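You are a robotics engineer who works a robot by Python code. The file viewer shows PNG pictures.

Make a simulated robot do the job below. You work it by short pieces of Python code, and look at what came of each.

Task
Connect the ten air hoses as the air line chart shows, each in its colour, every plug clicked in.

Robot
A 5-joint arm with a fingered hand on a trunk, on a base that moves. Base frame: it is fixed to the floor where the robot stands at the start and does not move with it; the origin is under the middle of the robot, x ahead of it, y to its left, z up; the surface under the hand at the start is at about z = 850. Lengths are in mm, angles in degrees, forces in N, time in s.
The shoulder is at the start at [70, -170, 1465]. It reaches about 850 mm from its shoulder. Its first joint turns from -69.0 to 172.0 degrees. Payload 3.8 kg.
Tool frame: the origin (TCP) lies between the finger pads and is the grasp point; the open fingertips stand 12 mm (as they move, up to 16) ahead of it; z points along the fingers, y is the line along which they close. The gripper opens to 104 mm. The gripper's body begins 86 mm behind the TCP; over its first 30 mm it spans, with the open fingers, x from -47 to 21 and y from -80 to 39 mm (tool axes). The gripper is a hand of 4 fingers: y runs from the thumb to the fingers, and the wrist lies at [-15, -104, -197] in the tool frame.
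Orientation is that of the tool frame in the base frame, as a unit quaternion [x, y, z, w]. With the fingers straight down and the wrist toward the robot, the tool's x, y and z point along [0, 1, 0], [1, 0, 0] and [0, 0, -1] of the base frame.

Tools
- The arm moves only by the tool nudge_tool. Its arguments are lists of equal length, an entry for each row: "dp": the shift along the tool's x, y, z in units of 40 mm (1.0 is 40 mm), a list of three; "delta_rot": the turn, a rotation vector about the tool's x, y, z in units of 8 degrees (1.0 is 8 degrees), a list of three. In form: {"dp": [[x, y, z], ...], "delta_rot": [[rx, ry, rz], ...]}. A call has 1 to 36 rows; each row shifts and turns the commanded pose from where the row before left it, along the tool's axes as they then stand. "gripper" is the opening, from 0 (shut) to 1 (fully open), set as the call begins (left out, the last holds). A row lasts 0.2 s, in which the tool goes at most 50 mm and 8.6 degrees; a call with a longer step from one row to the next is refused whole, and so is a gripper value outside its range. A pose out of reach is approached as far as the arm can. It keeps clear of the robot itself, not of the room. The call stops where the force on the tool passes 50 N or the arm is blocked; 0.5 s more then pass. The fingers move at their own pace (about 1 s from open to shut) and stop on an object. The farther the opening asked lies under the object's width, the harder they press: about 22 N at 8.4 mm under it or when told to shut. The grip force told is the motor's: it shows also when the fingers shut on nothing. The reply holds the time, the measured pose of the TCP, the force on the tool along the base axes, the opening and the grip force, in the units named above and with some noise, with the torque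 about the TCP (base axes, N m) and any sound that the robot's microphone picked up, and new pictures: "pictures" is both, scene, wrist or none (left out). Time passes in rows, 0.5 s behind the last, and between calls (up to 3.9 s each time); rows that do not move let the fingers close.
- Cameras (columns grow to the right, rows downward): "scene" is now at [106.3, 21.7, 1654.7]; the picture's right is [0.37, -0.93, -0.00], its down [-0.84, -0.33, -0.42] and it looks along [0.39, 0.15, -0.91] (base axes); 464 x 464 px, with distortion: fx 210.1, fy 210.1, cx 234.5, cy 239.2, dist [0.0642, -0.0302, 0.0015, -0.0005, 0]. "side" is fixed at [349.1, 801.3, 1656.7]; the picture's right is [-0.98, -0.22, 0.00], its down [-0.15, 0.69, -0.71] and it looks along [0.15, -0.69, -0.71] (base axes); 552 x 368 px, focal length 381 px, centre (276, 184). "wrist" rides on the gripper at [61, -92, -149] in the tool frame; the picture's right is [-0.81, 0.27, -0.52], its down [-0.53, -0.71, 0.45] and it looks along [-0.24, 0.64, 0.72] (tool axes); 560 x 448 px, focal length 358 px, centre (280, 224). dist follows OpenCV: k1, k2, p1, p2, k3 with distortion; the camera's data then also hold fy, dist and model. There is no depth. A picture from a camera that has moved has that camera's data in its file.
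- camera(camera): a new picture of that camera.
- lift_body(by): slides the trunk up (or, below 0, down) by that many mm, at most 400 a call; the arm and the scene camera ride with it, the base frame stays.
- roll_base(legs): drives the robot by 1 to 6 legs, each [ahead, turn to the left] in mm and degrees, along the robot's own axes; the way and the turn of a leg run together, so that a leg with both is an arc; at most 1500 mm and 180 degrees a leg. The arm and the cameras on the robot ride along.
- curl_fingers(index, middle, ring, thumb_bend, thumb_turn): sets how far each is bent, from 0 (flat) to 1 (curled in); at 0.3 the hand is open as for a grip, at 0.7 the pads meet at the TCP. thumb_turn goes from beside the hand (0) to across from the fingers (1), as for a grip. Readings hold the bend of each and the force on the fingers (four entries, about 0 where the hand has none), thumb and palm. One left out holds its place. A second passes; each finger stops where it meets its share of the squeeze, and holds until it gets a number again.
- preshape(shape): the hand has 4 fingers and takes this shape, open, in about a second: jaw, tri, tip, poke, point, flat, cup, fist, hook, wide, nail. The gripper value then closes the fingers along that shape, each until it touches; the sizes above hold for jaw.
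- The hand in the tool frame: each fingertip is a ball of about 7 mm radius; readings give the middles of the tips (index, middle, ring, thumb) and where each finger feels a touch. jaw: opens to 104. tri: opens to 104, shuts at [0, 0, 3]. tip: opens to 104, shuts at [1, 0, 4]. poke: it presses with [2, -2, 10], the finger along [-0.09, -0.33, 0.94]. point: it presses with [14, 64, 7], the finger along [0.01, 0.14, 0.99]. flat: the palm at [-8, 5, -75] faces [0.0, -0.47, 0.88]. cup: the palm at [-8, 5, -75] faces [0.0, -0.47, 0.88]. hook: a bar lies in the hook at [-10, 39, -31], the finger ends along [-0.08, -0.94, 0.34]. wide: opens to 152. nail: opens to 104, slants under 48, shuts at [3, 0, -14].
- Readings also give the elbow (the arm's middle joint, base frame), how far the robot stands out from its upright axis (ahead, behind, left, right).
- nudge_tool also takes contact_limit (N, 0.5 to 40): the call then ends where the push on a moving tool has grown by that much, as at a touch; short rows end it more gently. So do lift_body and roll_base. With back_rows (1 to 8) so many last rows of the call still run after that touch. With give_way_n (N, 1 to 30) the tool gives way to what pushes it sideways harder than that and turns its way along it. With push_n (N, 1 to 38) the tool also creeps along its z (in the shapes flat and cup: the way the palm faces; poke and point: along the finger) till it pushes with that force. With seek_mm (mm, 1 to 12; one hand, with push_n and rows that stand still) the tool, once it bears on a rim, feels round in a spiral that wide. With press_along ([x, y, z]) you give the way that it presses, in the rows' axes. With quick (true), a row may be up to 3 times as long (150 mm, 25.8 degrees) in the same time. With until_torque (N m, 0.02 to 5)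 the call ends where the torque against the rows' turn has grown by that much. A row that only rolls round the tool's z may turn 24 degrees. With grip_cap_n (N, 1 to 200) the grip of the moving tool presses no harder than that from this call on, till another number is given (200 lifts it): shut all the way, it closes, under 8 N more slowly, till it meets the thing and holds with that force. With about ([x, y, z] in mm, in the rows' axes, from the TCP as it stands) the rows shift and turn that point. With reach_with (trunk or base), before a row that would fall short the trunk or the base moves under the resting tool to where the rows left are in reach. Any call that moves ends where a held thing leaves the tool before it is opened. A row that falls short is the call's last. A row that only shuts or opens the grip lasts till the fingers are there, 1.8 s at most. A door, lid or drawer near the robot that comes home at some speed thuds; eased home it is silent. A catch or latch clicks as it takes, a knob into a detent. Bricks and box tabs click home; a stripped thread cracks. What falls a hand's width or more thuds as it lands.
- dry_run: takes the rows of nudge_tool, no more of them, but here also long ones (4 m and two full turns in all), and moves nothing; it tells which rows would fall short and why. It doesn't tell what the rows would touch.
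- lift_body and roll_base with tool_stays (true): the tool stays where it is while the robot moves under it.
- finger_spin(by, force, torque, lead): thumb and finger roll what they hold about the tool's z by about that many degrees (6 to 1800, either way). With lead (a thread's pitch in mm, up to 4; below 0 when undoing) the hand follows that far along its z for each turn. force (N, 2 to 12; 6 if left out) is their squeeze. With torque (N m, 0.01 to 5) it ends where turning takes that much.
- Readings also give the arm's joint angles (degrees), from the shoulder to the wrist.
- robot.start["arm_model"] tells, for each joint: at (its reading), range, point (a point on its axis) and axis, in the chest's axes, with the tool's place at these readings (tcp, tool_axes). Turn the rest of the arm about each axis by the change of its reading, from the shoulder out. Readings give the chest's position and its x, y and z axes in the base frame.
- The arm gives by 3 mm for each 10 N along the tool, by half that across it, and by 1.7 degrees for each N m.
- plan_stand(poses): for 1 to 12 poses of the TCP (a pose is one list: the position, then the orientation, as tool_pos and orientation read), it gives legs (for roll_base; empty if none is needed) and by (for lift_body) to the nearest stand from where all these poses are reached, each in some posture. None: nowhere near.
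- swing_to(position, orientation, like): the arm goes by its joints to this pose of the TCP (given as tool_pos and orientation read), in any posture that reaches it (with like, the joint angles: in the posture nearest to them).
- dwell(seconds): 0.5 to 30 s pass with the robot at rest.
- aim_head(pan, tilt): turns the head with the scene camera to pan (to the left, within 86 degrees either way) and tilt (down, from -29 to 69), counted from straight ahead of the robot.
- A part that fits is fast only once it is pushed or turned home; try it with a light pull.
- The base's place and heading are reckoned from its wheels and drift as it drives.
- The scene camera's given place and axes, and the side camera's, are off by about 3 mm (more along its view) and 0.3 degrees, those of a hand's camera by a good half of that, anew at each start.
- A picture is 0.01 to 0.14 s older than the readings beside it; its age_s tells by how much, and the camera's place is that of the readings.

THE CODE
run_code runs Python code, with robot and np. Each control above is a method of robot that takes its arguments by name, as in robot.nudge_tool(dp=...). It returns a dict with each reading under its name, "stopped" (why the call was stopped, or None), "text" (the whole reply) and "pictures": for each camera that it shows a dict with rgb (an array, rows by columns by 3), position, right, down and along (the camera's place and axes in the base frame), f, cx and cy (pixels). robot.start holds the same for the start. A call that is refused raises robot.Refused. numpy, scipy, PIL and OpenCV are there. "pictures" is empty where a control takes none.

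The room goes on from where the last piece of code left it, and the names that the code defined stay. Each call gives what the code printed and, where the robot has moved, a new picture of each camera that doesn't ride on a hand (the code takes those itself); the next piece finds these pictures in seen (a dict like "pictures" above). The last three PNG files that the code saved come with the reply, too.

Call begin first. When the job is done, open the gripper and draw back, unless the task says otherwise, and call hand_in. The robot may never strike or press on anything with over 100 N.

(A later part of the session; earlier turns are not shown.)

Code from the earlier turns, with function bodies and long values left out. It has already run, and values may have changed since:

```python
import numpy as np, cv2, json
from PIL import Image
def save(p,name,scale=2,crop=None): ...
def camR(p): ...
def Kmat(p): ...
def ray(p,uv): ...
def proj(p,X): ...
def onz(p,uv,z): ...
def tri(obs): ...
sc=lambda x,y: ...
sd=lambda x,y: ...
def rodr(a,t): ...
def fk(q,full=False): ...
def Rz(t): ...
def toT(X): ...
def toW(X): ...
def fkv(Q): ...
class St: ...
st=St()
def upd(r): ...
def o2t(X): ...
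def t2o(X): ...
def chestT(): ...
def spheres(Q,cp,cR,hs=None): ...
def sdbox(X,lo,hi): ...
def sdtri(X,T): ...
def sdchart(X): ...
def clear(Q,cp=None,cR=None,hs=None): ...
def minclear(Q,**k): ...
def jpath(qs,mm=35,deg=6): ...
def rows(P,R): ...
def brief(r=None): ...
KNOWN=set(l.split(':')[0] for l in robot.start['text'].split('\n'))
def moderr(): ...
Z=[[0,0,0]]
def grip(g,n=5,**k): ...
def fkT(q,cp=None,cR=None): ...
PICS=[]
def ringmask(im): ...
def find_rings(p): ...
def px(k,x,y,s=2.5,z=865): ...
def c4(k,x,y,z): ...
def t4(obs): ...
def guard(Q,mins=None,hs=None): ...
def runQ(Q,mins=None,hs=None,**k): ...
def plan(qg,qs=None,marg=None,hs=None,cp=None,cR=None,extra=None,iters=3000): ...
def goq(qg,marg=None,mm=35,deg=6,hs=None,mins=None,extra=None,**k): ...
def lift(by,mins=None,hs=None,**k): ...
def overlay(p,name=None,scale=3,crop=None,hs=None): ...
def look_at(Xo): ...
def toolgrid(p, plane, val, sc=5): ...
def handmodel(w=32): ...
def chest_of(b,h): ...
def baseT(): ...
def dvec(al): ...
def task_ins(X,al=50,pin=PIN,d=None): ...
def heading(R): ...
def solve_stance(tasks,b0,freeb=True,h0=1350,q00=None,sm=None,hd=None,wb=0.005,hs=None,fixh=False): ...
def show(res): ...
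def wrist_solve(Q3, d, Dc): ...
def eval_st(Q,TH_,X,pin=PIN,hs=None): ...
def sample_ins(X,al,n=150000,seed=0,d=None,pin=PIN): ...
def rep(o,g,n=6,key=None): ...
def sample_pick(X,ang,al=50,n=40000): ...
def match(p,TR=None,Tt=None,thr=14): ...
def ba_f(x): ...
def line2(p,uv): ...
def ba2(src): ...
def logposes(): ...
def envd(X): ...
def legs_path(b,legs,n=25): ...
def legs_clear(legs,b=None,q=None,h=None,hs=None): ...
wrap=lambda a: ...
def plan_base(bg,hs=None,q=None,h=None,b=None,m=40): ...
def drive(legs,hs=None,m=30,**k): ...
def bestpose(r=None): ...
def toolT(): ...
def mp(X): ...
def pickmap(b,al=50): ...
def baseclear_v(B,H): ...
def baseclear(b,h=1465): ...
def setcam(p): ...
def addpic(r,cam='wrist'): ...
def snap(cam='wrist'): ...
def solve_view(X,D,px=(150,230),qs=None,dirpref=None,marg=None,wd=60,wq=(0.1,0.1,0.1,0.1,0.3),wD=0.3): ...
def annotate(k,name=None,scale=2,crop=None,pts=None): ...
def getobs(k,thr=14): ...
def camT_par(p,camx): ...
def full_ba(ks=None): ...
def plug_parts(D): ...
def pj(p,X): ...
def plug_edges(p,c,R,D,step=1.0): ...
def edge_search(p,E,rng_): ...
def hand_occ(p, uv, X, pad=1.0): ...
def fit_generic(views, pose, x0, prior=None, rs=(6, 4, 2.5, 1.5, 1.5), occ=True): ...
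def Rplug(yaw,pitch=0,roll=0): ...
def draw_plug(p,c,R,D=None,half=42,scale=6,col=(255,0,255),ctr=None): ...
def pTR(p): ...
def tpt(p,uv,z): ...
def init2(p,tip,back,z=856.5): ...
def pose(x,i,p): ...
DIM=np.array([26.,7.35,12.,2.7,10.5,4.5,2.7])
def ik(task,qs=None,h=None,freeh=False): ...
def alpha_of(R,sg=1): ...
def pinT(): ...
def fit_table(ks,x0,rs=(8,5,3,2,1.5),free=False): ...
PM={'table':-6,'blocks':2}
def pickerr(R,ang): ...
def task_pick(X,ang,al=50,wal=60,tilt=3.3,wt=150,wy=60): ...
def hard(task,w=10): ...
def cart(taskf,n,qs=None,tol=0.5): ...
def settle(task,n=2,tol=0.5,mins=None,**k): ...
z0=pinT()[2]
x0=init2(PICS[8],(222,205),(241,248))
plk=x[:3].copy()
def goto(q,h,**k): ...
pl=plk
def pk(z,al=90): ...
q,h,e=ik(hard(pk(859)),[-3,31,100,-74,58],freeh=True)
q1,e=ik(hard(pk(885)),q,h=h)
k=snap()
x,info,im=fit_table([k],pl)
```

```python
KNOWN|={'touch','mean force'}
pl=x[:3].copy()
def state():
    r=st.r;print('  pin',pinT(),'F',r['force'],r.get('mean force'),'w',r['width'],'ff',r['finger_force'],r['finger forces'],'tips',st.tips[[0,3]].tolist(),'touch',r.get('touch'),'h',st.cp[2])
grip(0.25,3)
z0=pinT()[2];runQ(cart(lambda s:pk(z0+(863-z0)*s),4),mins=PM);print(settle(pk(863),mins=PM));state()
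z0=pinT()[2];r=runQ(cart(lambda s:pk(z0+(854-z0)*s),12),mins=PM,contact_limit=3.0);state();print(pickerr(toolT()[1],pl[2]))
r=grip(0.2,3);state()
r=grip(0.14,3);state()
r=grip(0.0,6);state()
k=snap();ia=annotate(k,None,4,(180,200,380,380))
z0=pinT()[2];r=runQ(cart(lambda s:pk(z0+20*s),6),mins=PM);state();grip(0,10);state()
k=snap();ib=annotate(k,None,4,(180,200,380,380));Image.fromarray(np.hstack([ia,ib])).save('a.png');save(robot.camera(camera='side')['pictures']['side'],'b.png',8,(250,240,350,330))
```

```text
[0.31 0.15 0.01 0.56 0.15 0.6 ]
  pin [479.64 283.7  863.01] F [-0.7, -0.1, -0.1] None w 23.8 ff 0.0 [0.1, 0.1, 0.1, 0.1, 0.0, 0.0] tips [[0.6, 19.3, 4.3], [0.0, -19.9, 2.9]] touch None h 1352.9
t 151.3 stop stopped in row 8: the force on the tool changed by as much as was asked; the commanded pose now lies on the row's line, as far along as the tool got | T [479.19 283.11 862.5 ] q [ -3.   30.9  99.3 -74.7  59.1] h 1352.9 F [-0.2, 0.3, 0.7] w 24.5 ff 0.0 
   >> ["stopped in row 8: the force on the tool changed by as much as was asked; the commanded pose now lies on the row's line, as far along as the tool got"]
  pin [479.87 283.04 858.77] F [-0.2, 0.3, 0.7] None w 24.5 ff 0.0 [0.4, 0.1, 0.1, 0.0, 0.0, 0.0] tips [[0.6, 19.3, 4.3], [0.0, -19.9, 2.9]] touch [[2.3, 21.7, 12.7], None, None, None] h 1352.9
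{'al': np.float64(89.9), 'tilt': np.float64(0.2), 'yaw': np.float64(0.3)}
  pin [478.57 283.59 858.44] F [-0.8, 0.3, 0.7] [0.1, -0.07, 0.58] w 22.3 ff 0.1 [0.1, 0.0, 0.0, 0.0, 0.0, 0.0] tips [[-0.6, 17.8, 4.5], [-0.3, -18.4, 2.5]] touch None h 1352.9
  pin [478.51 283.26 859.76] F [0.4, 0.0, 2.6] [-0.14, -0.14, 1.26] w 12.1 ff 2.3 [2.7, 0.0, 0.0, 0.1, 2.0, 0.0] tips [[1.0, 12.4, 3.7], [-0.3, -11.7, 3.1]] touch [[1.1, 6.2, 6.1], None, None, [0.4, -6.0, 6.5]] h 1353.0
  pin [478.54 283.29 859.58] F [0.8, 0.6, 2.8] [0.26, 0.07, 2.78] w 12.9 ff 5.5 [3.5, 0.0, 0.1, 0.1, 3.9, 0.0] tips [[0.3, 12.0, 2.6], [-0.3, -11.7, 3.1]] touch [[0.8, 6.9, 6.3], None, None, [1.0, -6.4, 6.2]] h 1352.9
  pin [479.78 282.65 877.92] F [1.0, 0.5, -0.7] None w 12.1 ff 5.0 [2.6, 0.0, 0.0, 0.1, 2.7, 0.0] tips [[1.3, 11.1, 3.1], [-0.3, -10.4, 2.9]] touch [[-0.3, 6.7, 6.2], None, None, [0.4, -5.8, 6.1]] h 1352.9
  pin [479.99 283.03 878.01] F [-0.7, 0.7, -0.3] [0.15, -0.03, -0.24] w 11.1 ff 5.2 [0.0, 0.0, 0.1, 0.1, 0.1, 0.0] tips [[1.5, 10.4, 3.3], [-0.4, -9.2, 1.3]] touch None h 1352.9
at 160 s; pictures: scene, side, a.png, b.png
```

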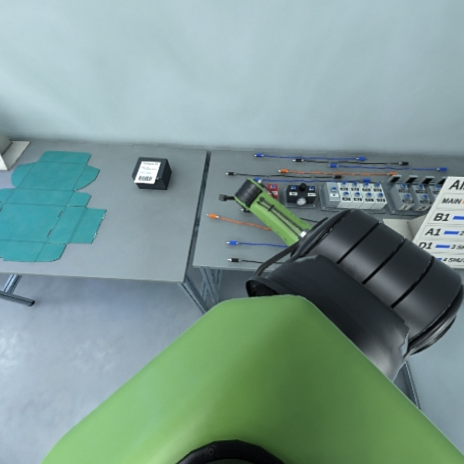

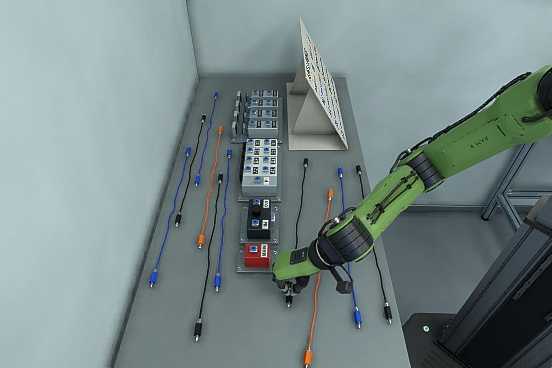

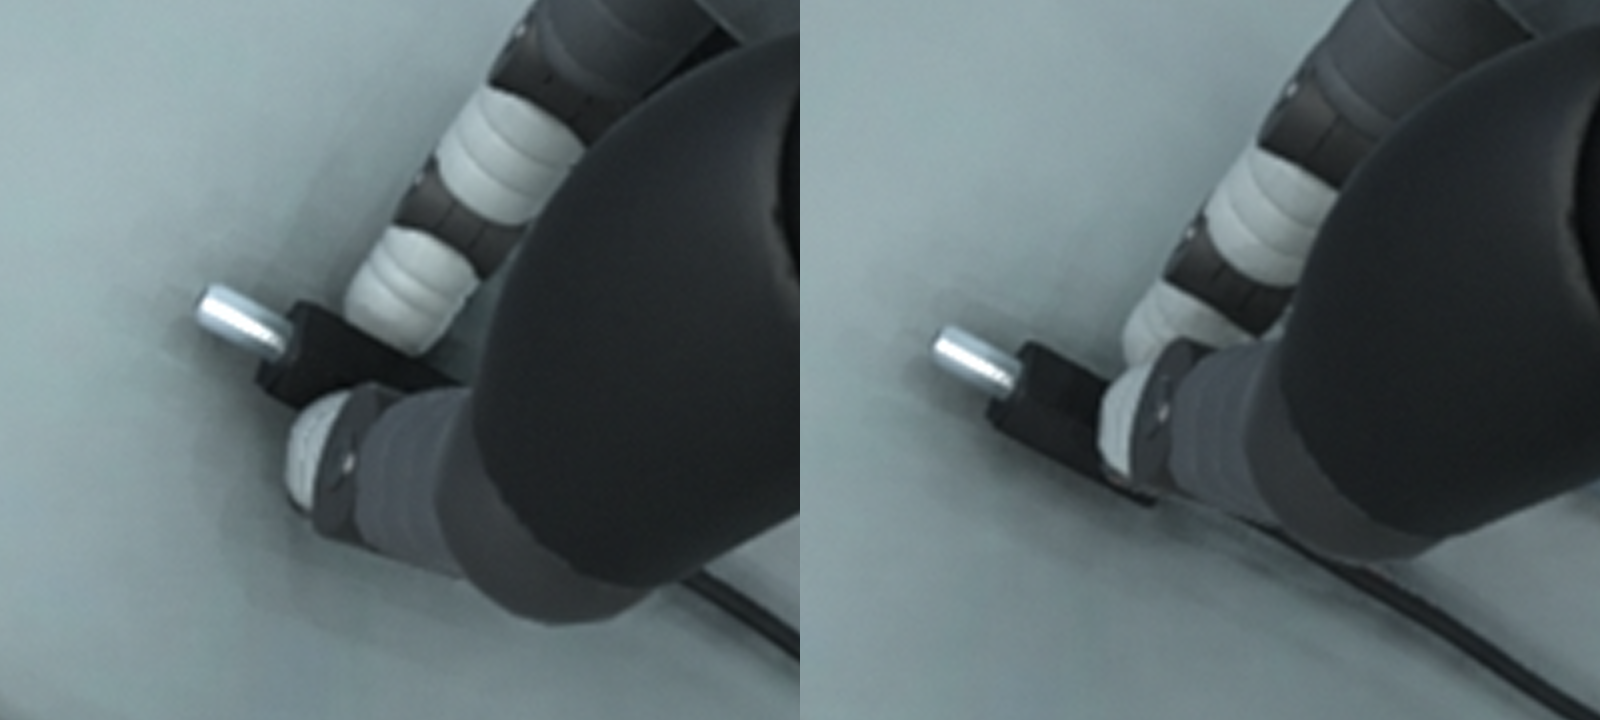

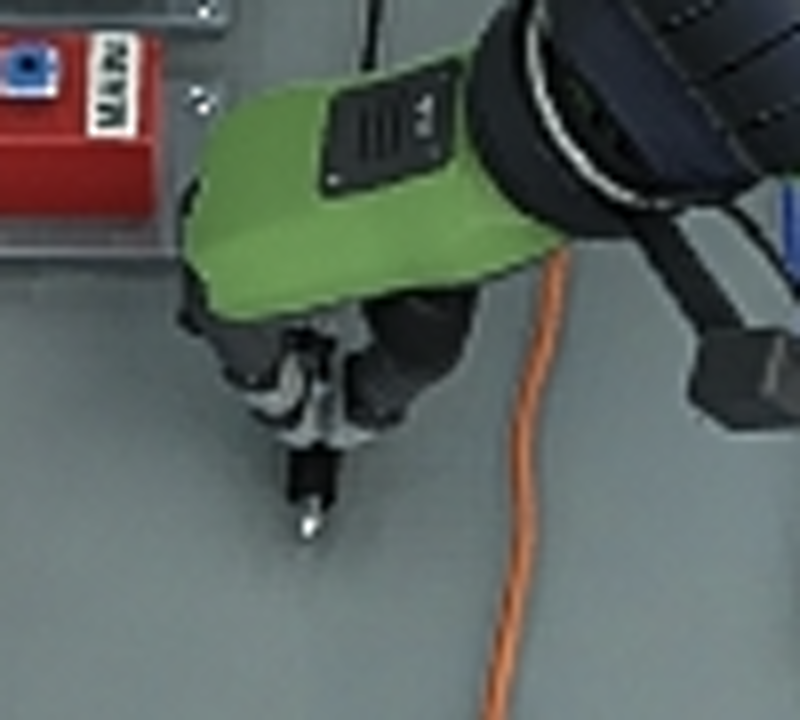

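```python
r=upd(robot.preshape(shape='nail'));grip(0.24,6);state()
PIN=np.array([2.7,0,-13.5])
def handmodel(w=32,nail=None):
    nail=(PIN[2]<0) if nail is None else nail
    y=w/2+7
    common=[[7,32,-78,14],[-11,29,-28,9.5],[-10,2,-29,8.5],[-10,15,-28,8],[-11,32,-55,11],[-29,31,-37,10],[-26,1,-38,8.5],[-27,16,-37,8],[-25,-7,-56,8],[-30,32,-58,11],[-31,30,-80,15],[-12,32,-82,15],[0,-35,-75,18],
     [-25,5,-88,24],[-1,5,-90,24],[-22,-25,-105,27],[-3,-25,-105,27],[-13,-45,-118,36],[-15,-62,-142,38],[63,-96,-155,22],[35,-82,-150,16]]
    if nail: f=[[2.7,y,-13,7.5],[3,y+13,-20,8],[5,y*.5+37,-35,9.5],[6,y*.2+36,-55,10.5],[2,-y,-14.5,8.5],[2,-y-17,-22,11],[1,-y*.5-42,-50,14]]
    else: f=[[0,y,3.5,7.5],[2,y*.8+13,-10,8],[4,y*.45+26,-30,9.5],[6,y*.2+29,-52,10.5],[0,-y,3.5,8.5],[0,-y*.8-14,-14,11],[0,-y*.45-27,-45,14]]
    return np.array(f+common,float)
HANDS=handmodel(24)
k=snap();x,info,im=fit_table([k],pl);print(x,info);Image.fromarray(im).save('a.png');annotate(k,'b.png',3,(140,140,420,420));print(pinT())
```

```text
pin [480.01 283.01 877.99] F [0.3, -0.4, -0.1] [0.02, 0.01, 0.05] w 25.0 ff 0.2 [0.1, 0.0, 0.0, 0.0, 0.0, 0.1] tips [[2.3, 19.3, -14.3], [2.5, -19.8, -15.1]] touch None h 1352.9
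[480.16 284.43  83.23 856.29  -0.02   0.22] {'inl': 0.94, 'n': 121, 'sd': array([0.11, 0.25, 0.42, 0.15, 0.22, 0.8 ])}
[480.33 285.87 894.96]
at 165 s; pictures: scene, side, a.png, b.png
```

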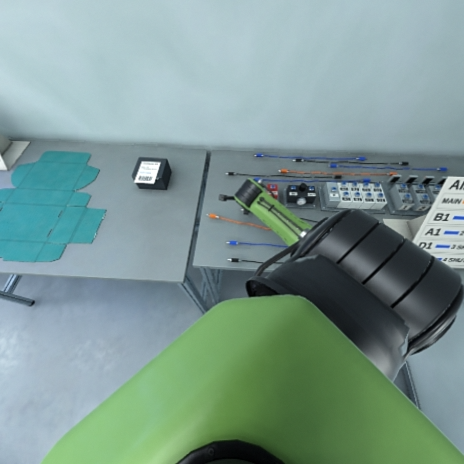

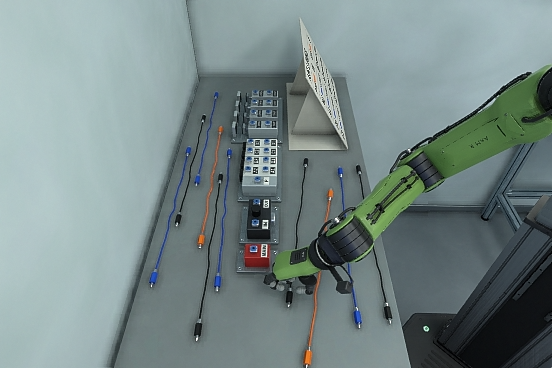

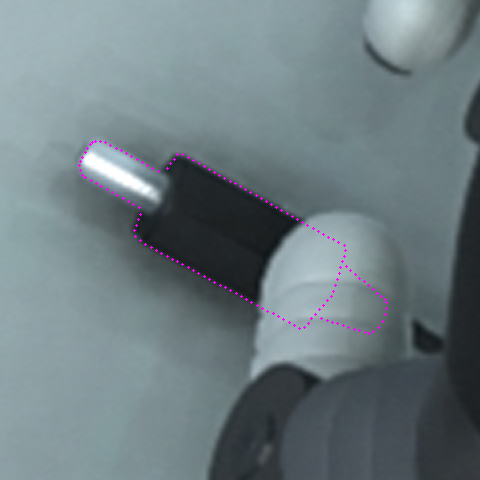

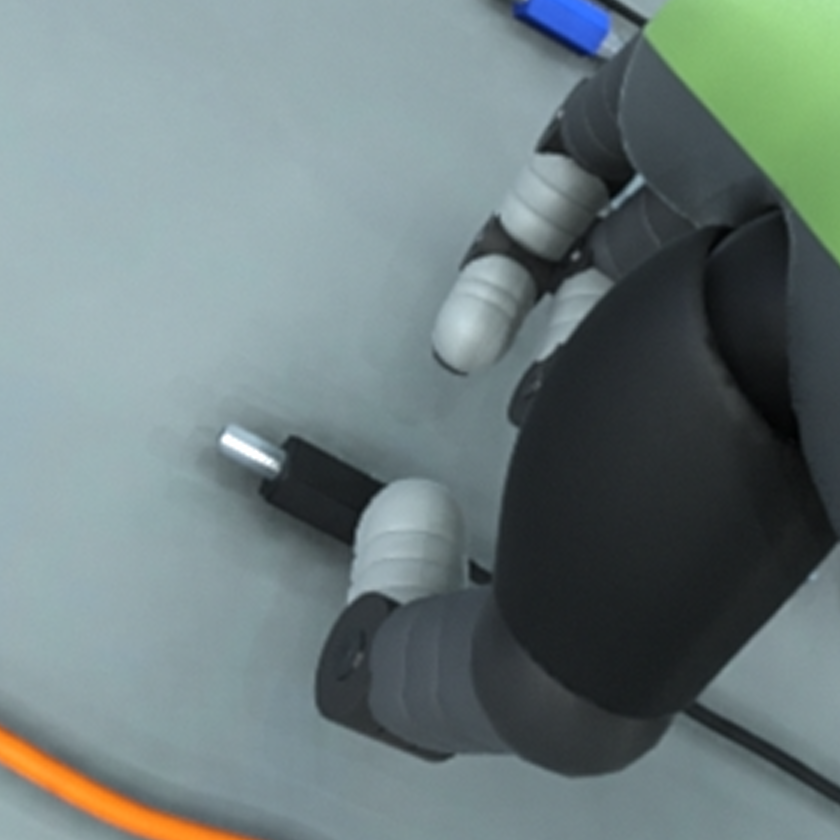

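```python
pl=x[:3].copy();PIN=np.array([2.6,0,-14.0])
z0=pinT()[2];runQ(cart(lambda s:pk(z0+(864-z0)*s),4),mins=PM);print(settle(pk(864),mins=PM));state()
z0=pinT()[2];r=runQ(cart(lambda s:pk(z0+(854-z0)*s),12),mins=PM,contact_limit=3.0);state();print(pickerr(toolT()[1],pl[2]))
r=grip(0.0,8,grip_cap_n=5,push_n=3);brief();state()
k=snap();ia=annotate(k,None,4,(180,200,380,380))
z0=pinT()[2];r=runQ(cart(lambda s:pk(z0+16*s),4),mins=PM);state()
k=snap();ib=annotate(k,None,4,(180,200,380,380));Image.fromarray(np.hstack([ia,ib])).save('a.png');save(robot.camera(camera='side')['pictures']['side'],'b.png',8,(250,240,350,330))
```

```text
[ 0.17 -0.29  0.3  -0.2   0.46  0.78]
  pin [480.33 284.14 864.3 ] F [0.2, -0.7, -0.2] None w 25.0 ff 0.1 [0.0, 0.1, 0.1, 0.0, 0.0, 0.0] tips [[2.3, 19.3, -14.3], [2.5, -19.8, -15.1]] touch None h 1352.9
t 169.2 stop stopped in row 12: the force on the tool changed by as much as was asked; the commanded pose now lies on the row's line, as far along as the tool got | T [478.9  282.15 842.2 ] q [ -3.7  30.   96.1 -69.6  58.5] h 1352.9 F [-0.6, 0.8, 1.5] w 25.4 ff 0.0 
   >> ["stopped in row 12: the force on the tool changed by as much as was asked; the commanded pose now lies on the row's line, as far along as the tool got"]
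  pin [479.39 285.72 856.42] F [-0.6, 0.8, 1.5] None w 25.4 ff 0.0 [1.8, 0.0, 0.0, 0.0, 0.0, 0.0] tips [[2.3, 19.3, -14.3], [2.2, -21.3, -14.5]] touch [[5.7, 14.8, -7.1], None, None, None] h 1352.9
{'al': np.float64(88.9), 'tilt': np.float64(0.3), 'yaw': np.float64(1.0)}
t 172.3 stop None | T [478.43 281.83 841.7 ] q [ -3.7  30.   96.1 -69.5  58.5] h 1352.9 F [-0.4, -0.1, 3.6] w 11.1 ff 4.2 
  pin [479.47 285.81 856.48] F [-0.4, -0.1, 3.6] [0.01, -0.39, 3.05] w 11.1 ff 4.2 [5.8, 0.0, 0.1, 0.1, 4.9, 0.1] tips [[4.2, 12.1, -14.3], [4.1, -13.5, -16.0]] touch [[4.9, 8.3, -12.6], None, None, [2.7, -7.6, -13.3]] h 1352.9
  pin [480.19 283.28 871.23] F [0.2, 1.0, 0.0] None w 11.0 ff 5.1 [4.0, 0.1, 0.1, 0.1, 3.5, 0.0] tips [[3.6, 12.1, -13.5], [3.3, -13.8, -14.4]] touch [[3.4, 6.3, -14.3], None, None, [2.4, -8.3, -12.8]] h 1352.9
at 174 s; pictures: scene, side, a.png, b.png
```

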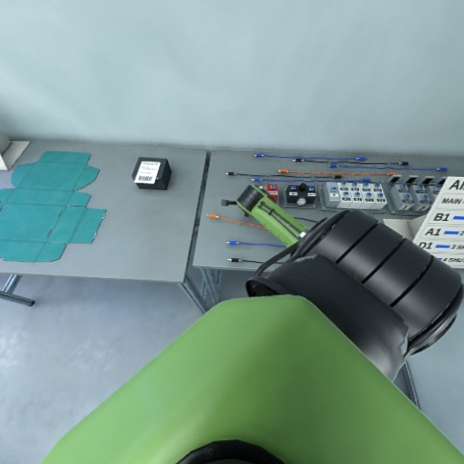

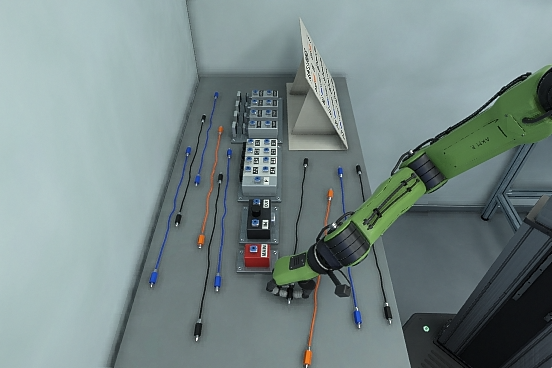

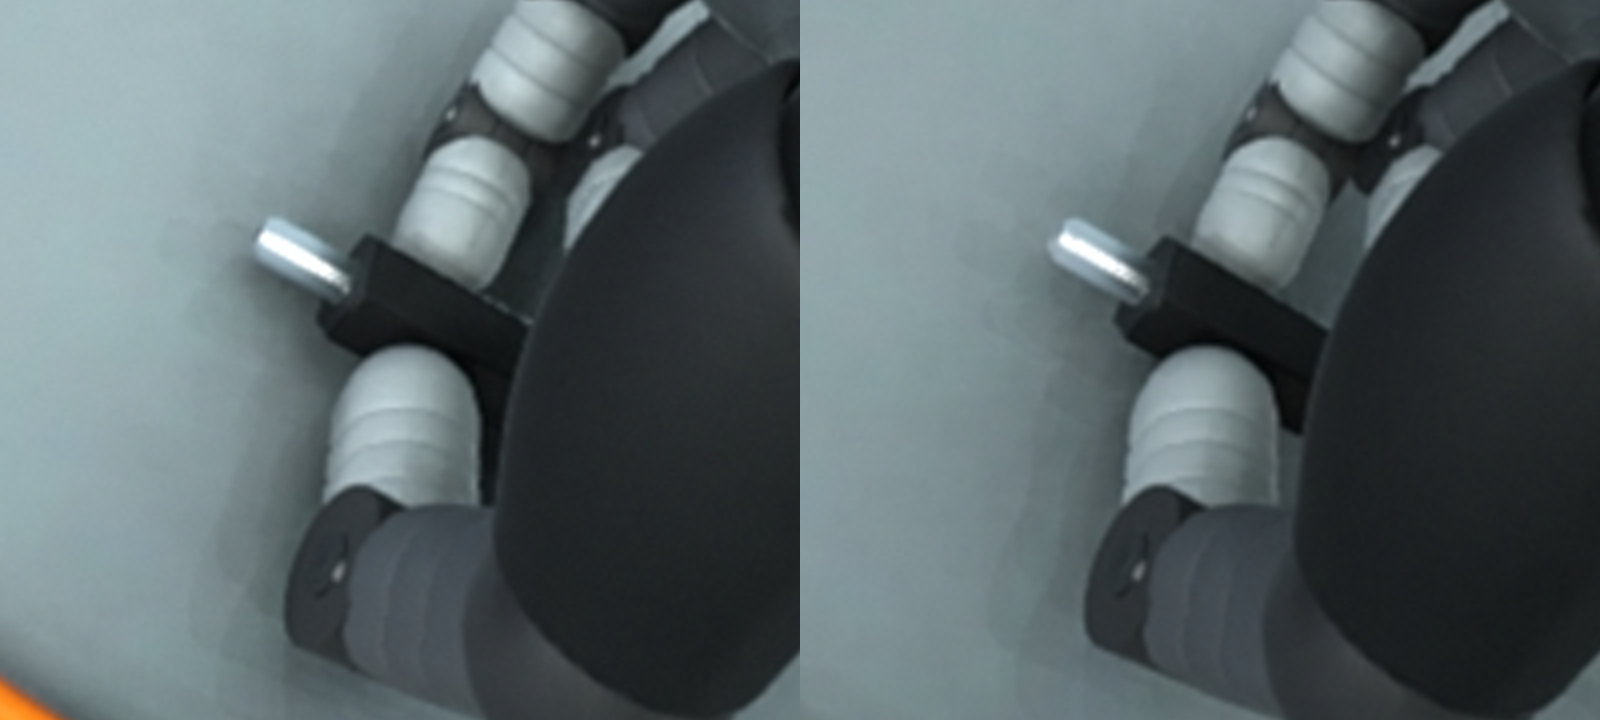

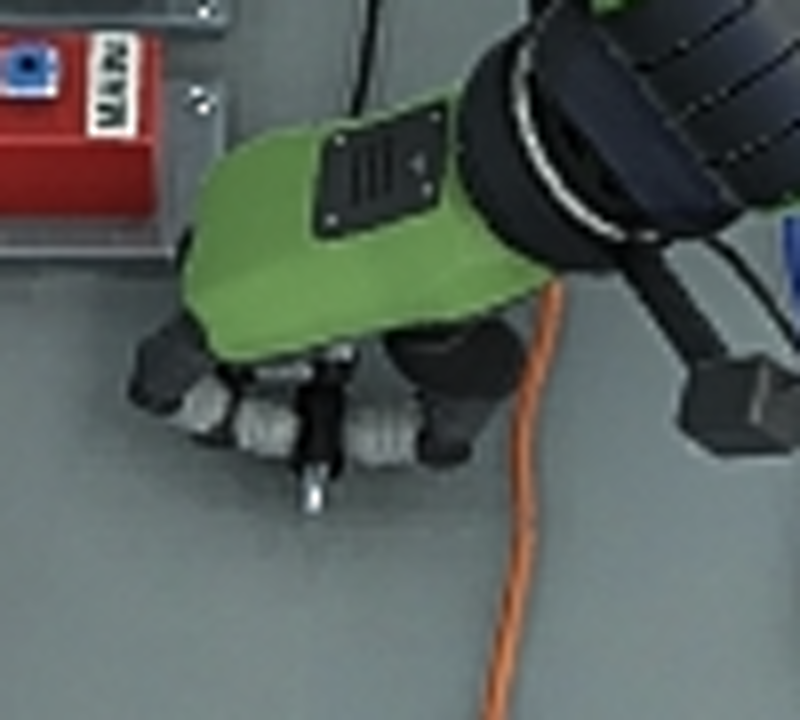

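```python
ims=[]
for cap in(10,16,30):
    r=grip(0.0,10,grip_cap_n=cap);state();k=snap();ims.append(annotate(k,None,3,(190,190,360,360)))
r=upd(robot.dwell(seconds=10));state();k=snap();ims.append(annotate(k,None,3,(190,190,360,360)))
Image.fromarray(np.vstack([np.hstack(ims[:2]),np.hstack(ims[2:])])).save('a.png');print(r['bend'],r['fingertips'])
```

```text
pin [480.42 283.57 871.26] F [-0.7, 0.2, -0.1] [-0.02, 0.05, -0.06] w 9.1 ff 9.5 [8.5, 0.0, 0.0, 0.0, 8.1, 0.1] tips [[4.6, 10.7, -13.7], [2.8, -12.6, -15.9]] touch [[3.4, 6.4, -14.6], None, None, [2.4, -7.8, -14.6]] h 1352.9
  pin [480.42 283.59 871.26] F [0.9, 1.3, -0.5] [-0.08, -0.14, 0.01] w 6.3 ff 16.0 [15.3, 0.0, 0.1, 0.1, 15.4, 0.1] tips [[6.7, 9.3, -13.9], [3.8, -13.2, -14.2]] touch [[6.5, 5.2, -14.5], None, None, [4.9, -7.4, -14.1]] h 1352.9
  pin [480.42 283.57 871.26] F [1.4, -0.4, -0.1] [-0.01, -0.02, -0.15] w 6.3 ff 22.3 [19.6, 0.0, 0.1, 0.0, 19.5, 0.0] tips [[3.9, 9.3, -14.3], [5.5, -12.1, -15.1]] touch [[3.9, 5.7, -14.8], None, None, [4.8, -8.3, -13.2]] h 1352.9
  pin [480.42 283.57 871.26] F [-0.8, 0.0, 0.1] [-0.02, 0.11, -0.09] w 6.3 ff 22.4 [21.6, 0.1, 0.0, 0.0, 21.7, 0.0] tips [[3.1, 8.5, -14.2], [3.0, -12.0, -15.0]] touch [[2.3, 5.3, -12.5], None, None, [3.1, -8.1, -13.8]] h 1352.9
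[0.75, 1.0, 1.0, 0.5, 1.0] [[3.1, 8.5, -14.2], [-9.0, -2.7, -59.4], [-25.1, -3.8, -65.8], [3.0, -12.0, -15.0]]
at 192 s; pictures: scene, side, a.png
```

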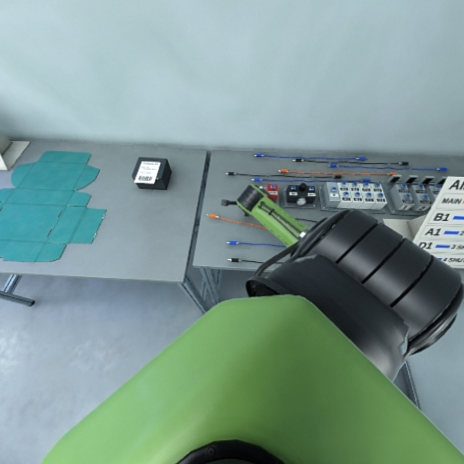

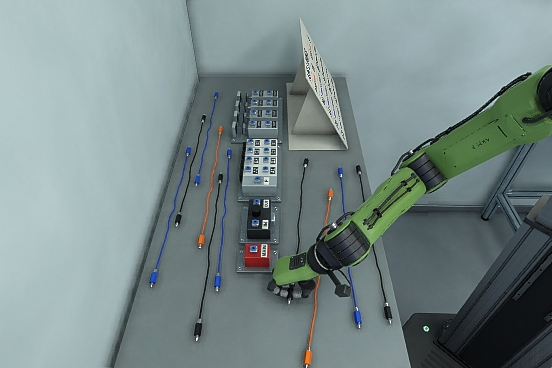

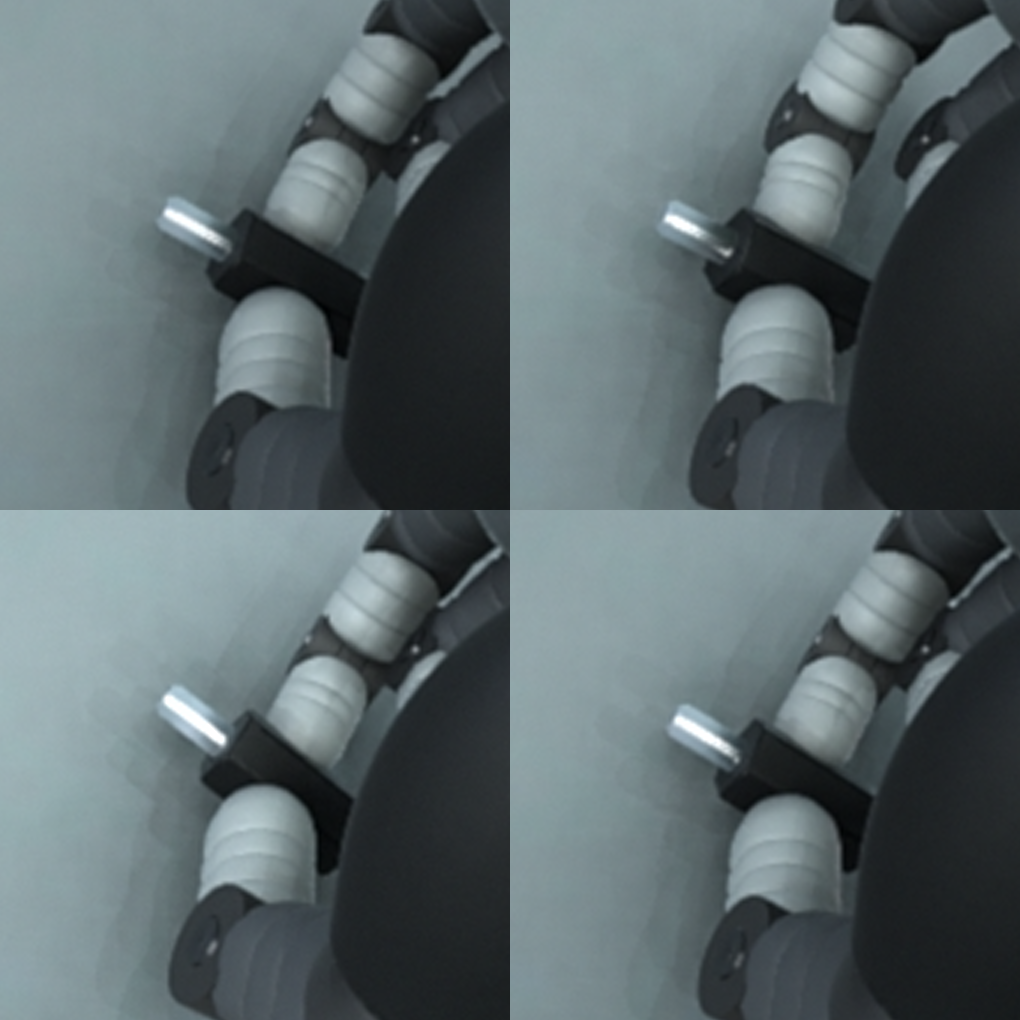

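```python
r=grip(0.0,10,grip_cap_n=10);state();HANDS=handmodel(10)
HANDS[7+2]=[-10,2,-41,8.5];HANDS[7+3]=[-10,14,-37,8];HANDS[7+1]=[-11,25,-33,9.5];HANDS[7+5]=[-29,27,-41,10];HANDS[7+6]=[-26,1,-48,8.5];HANDS[7+7]=[-27,14,-45,8]
HN=HANDS.copy()
def fit_hand(k,x0,rs=(6,4,2.5,1.5,1.5),sg=(3,1.0,2,8,30,15)):
    # x: centre (tool), yaw about tool z, pitch (90-alpha), roll
    p=PICS[k]
    def pose(x,i,p): return p['bp']+p['bR']@x[:3],p['bR']@Rplug(0,-(90-x[4]),0)@Rplug(x[3],0,x[5]),DIM
    x0=np.array(x0,float);xp=x0.copy()
    x,info=fit_generic([(p,0)],pose,x0,prior=lambda x:0.5*(x-xp)/sg,rs=rs)
    return x,info,draw_plug(p,*pose(x,0,p),half=65,scale=5)
def hand_occ(p,uv,X,pad=1.0):
    if p.get('cam')!='wrist': return np.zeros(len(uv),bool)
    ti,tt=p['tips'][0],p['tips'][3]
    if tt[2]<-5: chains=[[(ti,6.5),(ti+[0,13,-6],7.5),([5,ti[1]*.5+34,-35],9),([7,32,-78],12)],[(tt,8),(tt+[0,-17,-7],9),([1,tt[1]*.5-39,-50],13),([0,-35,-75],19),([0,-30,-95],20)]]
    else: chains=[[(ti,7.3),([ti[0]+2,ti[1]*.8+13,-10],7.5),([4,ti[1]*.45+26,-30],9),([7,32,-78],12)],[(tt,8.5),([tt[0],tt[1]*.8-14,-14],10),([0,tt[1]*.45-27,-45],13),([0,-35,-75],18)]]
    occ=np.zeros(len(uv),bool);dX=(X-p['position'])@p['along']
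    for ch in chains:
        for (a,ra),(b,rb) in zip(ch[:-1],ch[1:]):
            for t in np.linspace(0,1,6):
                c=p['bp']+p['bR']@(np.array(a)*(1-t)+np.array(b)*t);d=(c-p['position'])@p['along']
                occ|=(np.linalg.norm(uv-pj(p,c[None])[0],axis=1)<(ra*(1-t)+rb*t+pad)*358.3/d)&(d<dX+1)
    return occ
ims=[]
for i in range(2):
    upd(robot.dwell(seconds=3));k=snap();xh,info,im=fit_hand(k,[2,-1,-14,0,90,0]);print(xh,info);ims.append(im)
def pkf(z,al): return task_pick([pl[0],pl[1],z],pl[2],al=al,tilt=0,wy=3,wal=200,wt=200)
for al in(80,70,60,55):
    q,e=ik(hard(pkf(859.5,al)));print(al,q,e,pickerr(fkT(q)[1],pl[2]),minclear(q))
Image.fromarray(np.hstack(ims)).save('a.png')
```

```text
pin [480.42 283.59 871.26] F [0.5, 0.4, -0.5] [-0.05, 0.15, -0.09] w 8.0 ff 9.8 [10.3, 0.0, 0.0, 0.0, 10.3, 0.0] tips [[3.9, 9.7, -14.1], [2.1, -14.1, -15.3]] touch [[1.6, 3.4, -12.4], None, None, [1.8, -8.3, -14.6]] h 1352.9
[  2.52  -2.82 -13.61  -8.12  95.4   10.97] {'inl': 0.75, 'n': 122, 'sd': array([0.8 , 1.56, 2.34, 1.54, 2.54, 3.55])}
[  3.78  -5.21 -17.38  -4.36  95.09  50.38] {'inl': 0.81, 'n': 130, 'sd': array([0.68, 1.39, 2.11, 1.34, 2.02, 2.46])}
80 [ -6.36  31.27  97.69 -66.92  72.98] 0.4294545129276861 {'al': np.float64(80.0), 'tilt': np.float64(-0.0), 'yaw': np.float64(-8.2)} {'table': 1, 'chart': 308, 'back': 321, 'right': 746, 'blocks': 13}
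70 [-10.4   32.91  98.38 -58.66  85.13] 0.6611376420668998 {'al': np.float64(70.0), 'tilt': np.float64(-0.0), 'yaw': np.float64(-12.6)} {'table': 1, 'chart': 298, 'back': 323, 'right': 726, 'blocks': 6}
60 [-14.83  35.12  97.36 -45.76  94.16] 0.6387557618177784 {'al': np.float64(60.0), 'tilt': np.float64(-0.0), 'yaw': np.float64(-12.2)} {'table': 1, 'chart': 288, 'back': 324, 'right': 704, 'blocks': 0}
55 [-16.76  36.22  95.87 -37.92  97.75] 0.5631432351750217 {'al': np.float64(55.0), 'tilt': np.float64(-0.0), 'yaw': np.float64(-10.8)} {'table': 1, 'chart': 284, 'back': 324, 'right': 695, 'blocks': -4}
at 202 s; pictures: scene, side, a.png
```

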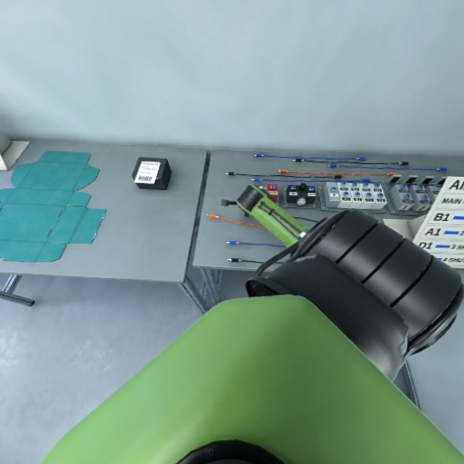

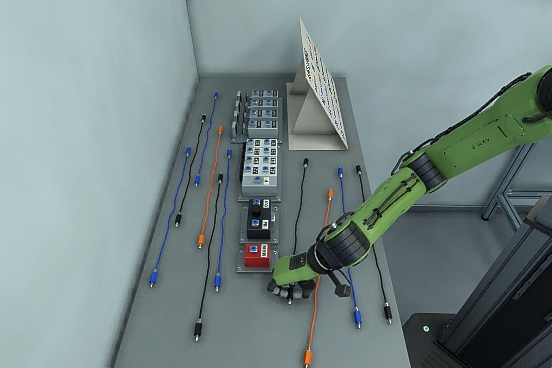

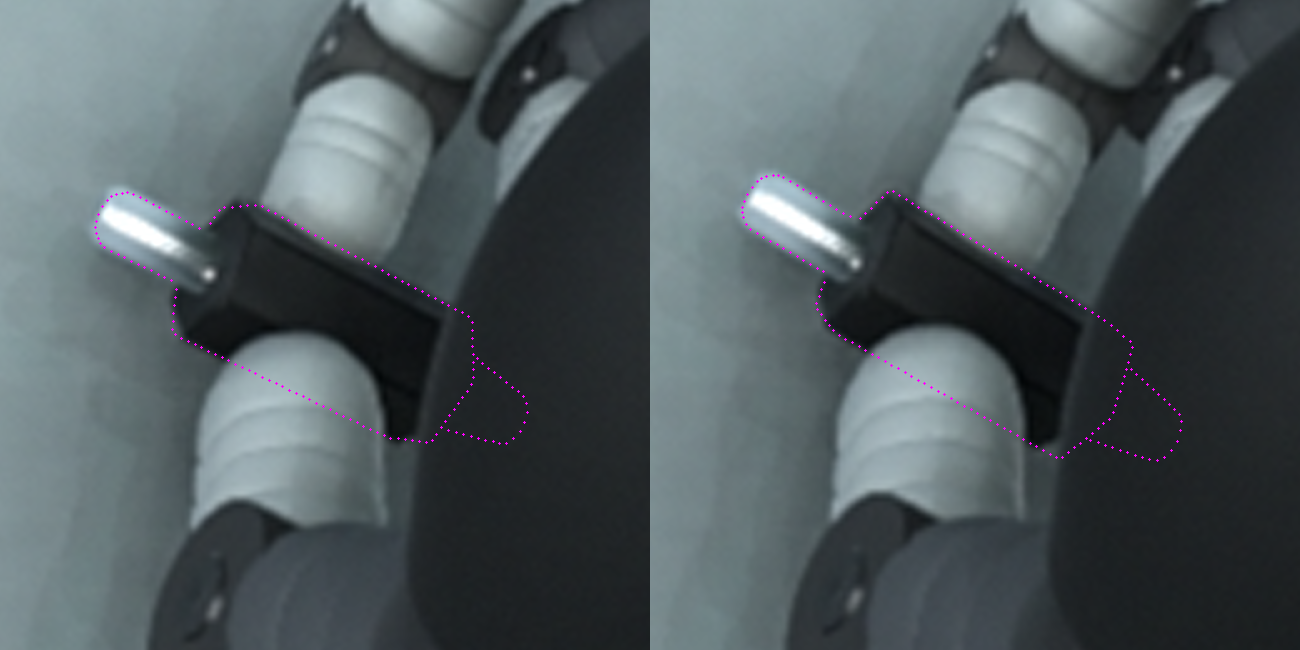

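```python
def track(n=8):
    ims=[robot.camera(camera='wrist')['pictures']['wrist']['rgb']]
    out=[]
    for i in range(n):
        r=upd(robot.nudge_tool(dp=Z,delta_rot=Z,pictures='wrist'));ims.append(r['pictures']['wrist']['rgb'])
    g=[cv2.resize(cv2.cvtColor(i,cv2.COLOR_RGB2GRAY),None,fx=4,fy=4,interpolation=cv2.INTER_CUBIC).astype(np.float32) for i in ims]
    res=[]
    for box in [(238,250,262,272),(280,215,312,250),(262,283,300,315)]:
        x0,y0,x1,y1=[4*v for v in box];T=g[0][y0:y1,x0:x1];o=[]
        for a in g:
            m=cv2.matchTemplate(a[y0-40:y1+40,x0-40:x1+40],T,cv2.TM_CCOEFF_NORMED);_,v,_,l=cv2.minMaxLoc(m);o.append(((l[0]-40)/4,(l[1]-40)/4))
        print('   ',o)
print(st.r['time_s']);track();print(st.r['time_s'])
for cap in(7,5):
    r=grip(0.0,10,grip_cap_n=cap);state();track()
```

```text
201.5
    [(0.0, 0.0), (0.0, 0.0), (0.0, 0.0), (0.0, 0.0), (0.0, 0.0), (0.0, 0.0), (0.0, 0.0), (0.0, 0.0), (0.0, 0.0)]
    [(0.0, 0.0), (0.0, 0.0), (0.0, 0.0), (0.0, 0.0), (0.0, 0.0), (0.0, 0.0), (0.0, 0.0), (0.0, 0.0), (0.0, 0.0)]
    [(0.0, 0.0), (0.0, 0.0), (0.0, 0.0), (0.0, 0.0), (0.0, 0.0), (0.0, 0.0), (0.0, 0.0), (0.0, 0.0), (0.0, 0.0)]
203.9
  pin [480.42 283.57 871.26] F [-0.3, 0.4, 0.2] [0.09, 0.1, 0.02] w 6.7 ff 6.9 [7.1, 0.0, 0.0, 0.1, 7.0, 0.0] tips [[3.4, 10.1, -12.9], [1.9, -13.0, -15.2]] touch [[3.1, 6.0, -14.3], None, None, [3.6, -7.4, -13.7]] h 1352.9
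    [(0.0, 0.0), (0.0, 0.0), (0.0, 0.0), (0.0, 0.0), (0.0, 0.0), (0.0, 0.0), (0.0, 0.0), (-0.5, 1.25), (-0.5, 1.25)]
    [(0.0, 0.0), (0.0, 0.0), (0.0, 0.0), (0.0, 0.0), (0.0, 0.0), (0.0, 0.0), (0.0, 0.0), (0.0, 0.0), (0.0, 0.0)]
    [(0.0, 0.0), (0.0, 0.0), (0.0, 0.0), (0.0, 0.0), (0.0, 0.0), (0.0, 0.0), (0.0, 0.0), (0.0, 1.25), (0.0, 1.25)]
  pin [480.42 283.57 871.26] F [0.1, -0.1, -1.2] [0.06, -0.06, -0.13] w 7.9 ff 4.2 [5.6, 0.0, 0.0, 0.0, 5.6, 0.1] tips [[4.1, 9.7, -14.7], [1.8, -13.9, -15.2]] touch [[4.1, 5.4, -15.1], None, None, [2.6, -7.6, -13.9]] h 1352.9
    [(0.0, 0.0), (0.0, 0.0), (0.0, 0.0), (0.0, 0.0), (0.0, 0.0), (0.0, 0.0), (0.0, 0.0), (0.0, 0.0), (0.0, 0.0)]
    [(0.0, 0.0), (0.0, 0.0), (0.0, 0.0), (0.0, 0.0), (0.0, 0.0), (0.0, 0.0), (0.0, 0.0), (0.0, 0.0), (0.0, 0.0)]
    [(0.0, 0.0), (0.0, 0.0), (0.0, 0.0), (0.0, 0.0), (0.0, 0.0), (0.0, 0.0), (0.0, 0.0), (0.0, 0.0), (0.0, 0.0)]
at 213 s; pictures: scene, side
```

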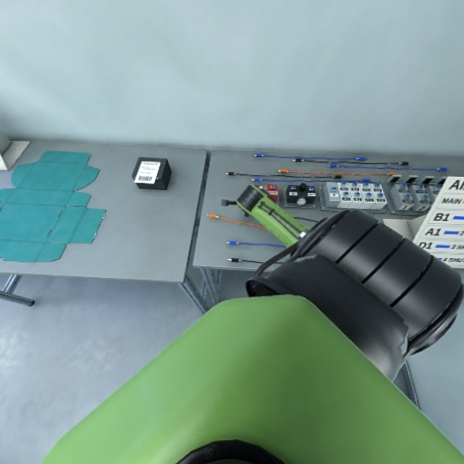

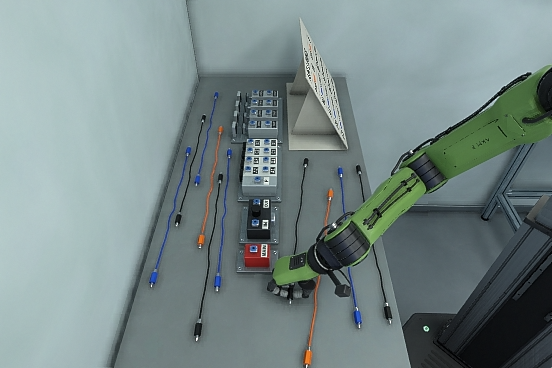

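```python
grip(0.0,4,grip_cap_n=7)
p0=pinT();pl=np.array([490,350,83.])
def pkx(X,al): return task_pick(X,pl[2],al=al,tilt=0,wy=3,wal=200,wt=200)
runQ(cart(lambda s:pkx(p0+(np.array([490,350,870])-p0)*s,90),6),mins=PM)
p0=pinT();runQ(cart(lambda s:pkx(p0+(np.array([490,350,859.5])-p0)*s,90-5*s),4),mins=PM);state()
ims=[]
for a0,a1 in[(85,70),(70,55)]:
    r=runQ(cart(lambda s:pkx(np.array([490,350,859.0]),a0+(a1-a0)*s),8),mins=PM,contact_limit=8);state();print(pickerr(toolT()[1],pl[2]))
    k=snap();xh,info,im=fit_hand(k,[2,-1,-14,0,a1+6,0]);print(xh,info);ims.append(im)
p0=pinT();runQ(cart(lambda s:pkx(p0+[0,0,25*s],55),4),mins=PM);state()
k=snap();xh,info,im=fit_hand(k,xh);print(xh,info);ims.append(im)
Image.fromarray(np.hstack(ims)).resize((1500,500)).save('a.png');save(robot.camera(camera='side')['pictures']['side'],'b.png',8,(240,260,340,350))
```

```text
pin [490.56 349.67 859.5 ] F [0.3, -0.2, 0.0] None w 7.3 ff 6.9 [5.9, 0.0, 0.0, 0.0, 5.9, 0.1] tips [[2.7, 10.1, -12.1], [2.6, -13.5, -15.6]] touch [[3.0, 4.5, -14.1], None, None, [2.9, -8.0, -14.0]] h 1353.4
  pin [489.8  351.16 859.74] F [-0.1, -0.4, 1.5] None w 7.8 ff 7.1 [6.4, 0.0, 0.1, 0.0, 6.7, 0.0] tips [[4.5, 9.8, -14.0], [3.5, -12.4, -14.8]] touch [[4.3, 5.2, -14.3], None, None, [3.8, -7.9, -13.6]] h 1353.4
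{'al': np.float64(69.9), 'tilt': np.float64(-0.1), 'yaw': np.float64(-5.2)}
[  1.92  -1.83 -13.88  -4.34  78.58  46.07] {'inl': 0.92, 'n': 127, 'sd': array([0.61, 1.25, 1.97, 1.66, 2.65, 3.54])}
  pin [490.04 350.89 859.7 ] F [0.5, -0.6, 3.1] None w 7.9 ff 7.2 [6.9, 0.0, 0.1, 0.0, 7.5, 0.0] tips [[4.5, 9.8, -14.0], [3.5, -12.4, -14.8]] touch [[3.6, 5.5, -14.0], None, None, [4.2, -8.3, -13.1]] h 1353.8
{'al': np.float64(54.9), 'tilt': np.float64(-0.0), 'yaw': np.float64(-8.7)}
[  2.2   -1.09 -14.59  -3.78  60.64  43.73] {'inl': 0.87, 'n': 140, 'sd': array([0.58, 1.1 , 1.75, 1.51, 2.21, 3.36])}
  pin [489.12 350.15 883.07] F [-0.2, 0.0, 0.6] None w 7.6 ff 7.2 [6.1, 0.0, 0.1, 0.0, 6.1, 0.0] tips [[4.2, 10.7, -12.4], [3.5, -12.4, -14.8]] touch [[4.2, 6.1, -14.0], None, None, [3.2, -7.5, -14.3]] h 1353.8
[  1.71  -1.   -14.16   0.66  63.94 -70.74] {'inl': 0.76, 'n': 107, 'sd': array([0.56, 1.12, 1.73, 1.68, 2.42, 2.69])}
at 223 s; pictures: scene, side, a.png, b.png
```

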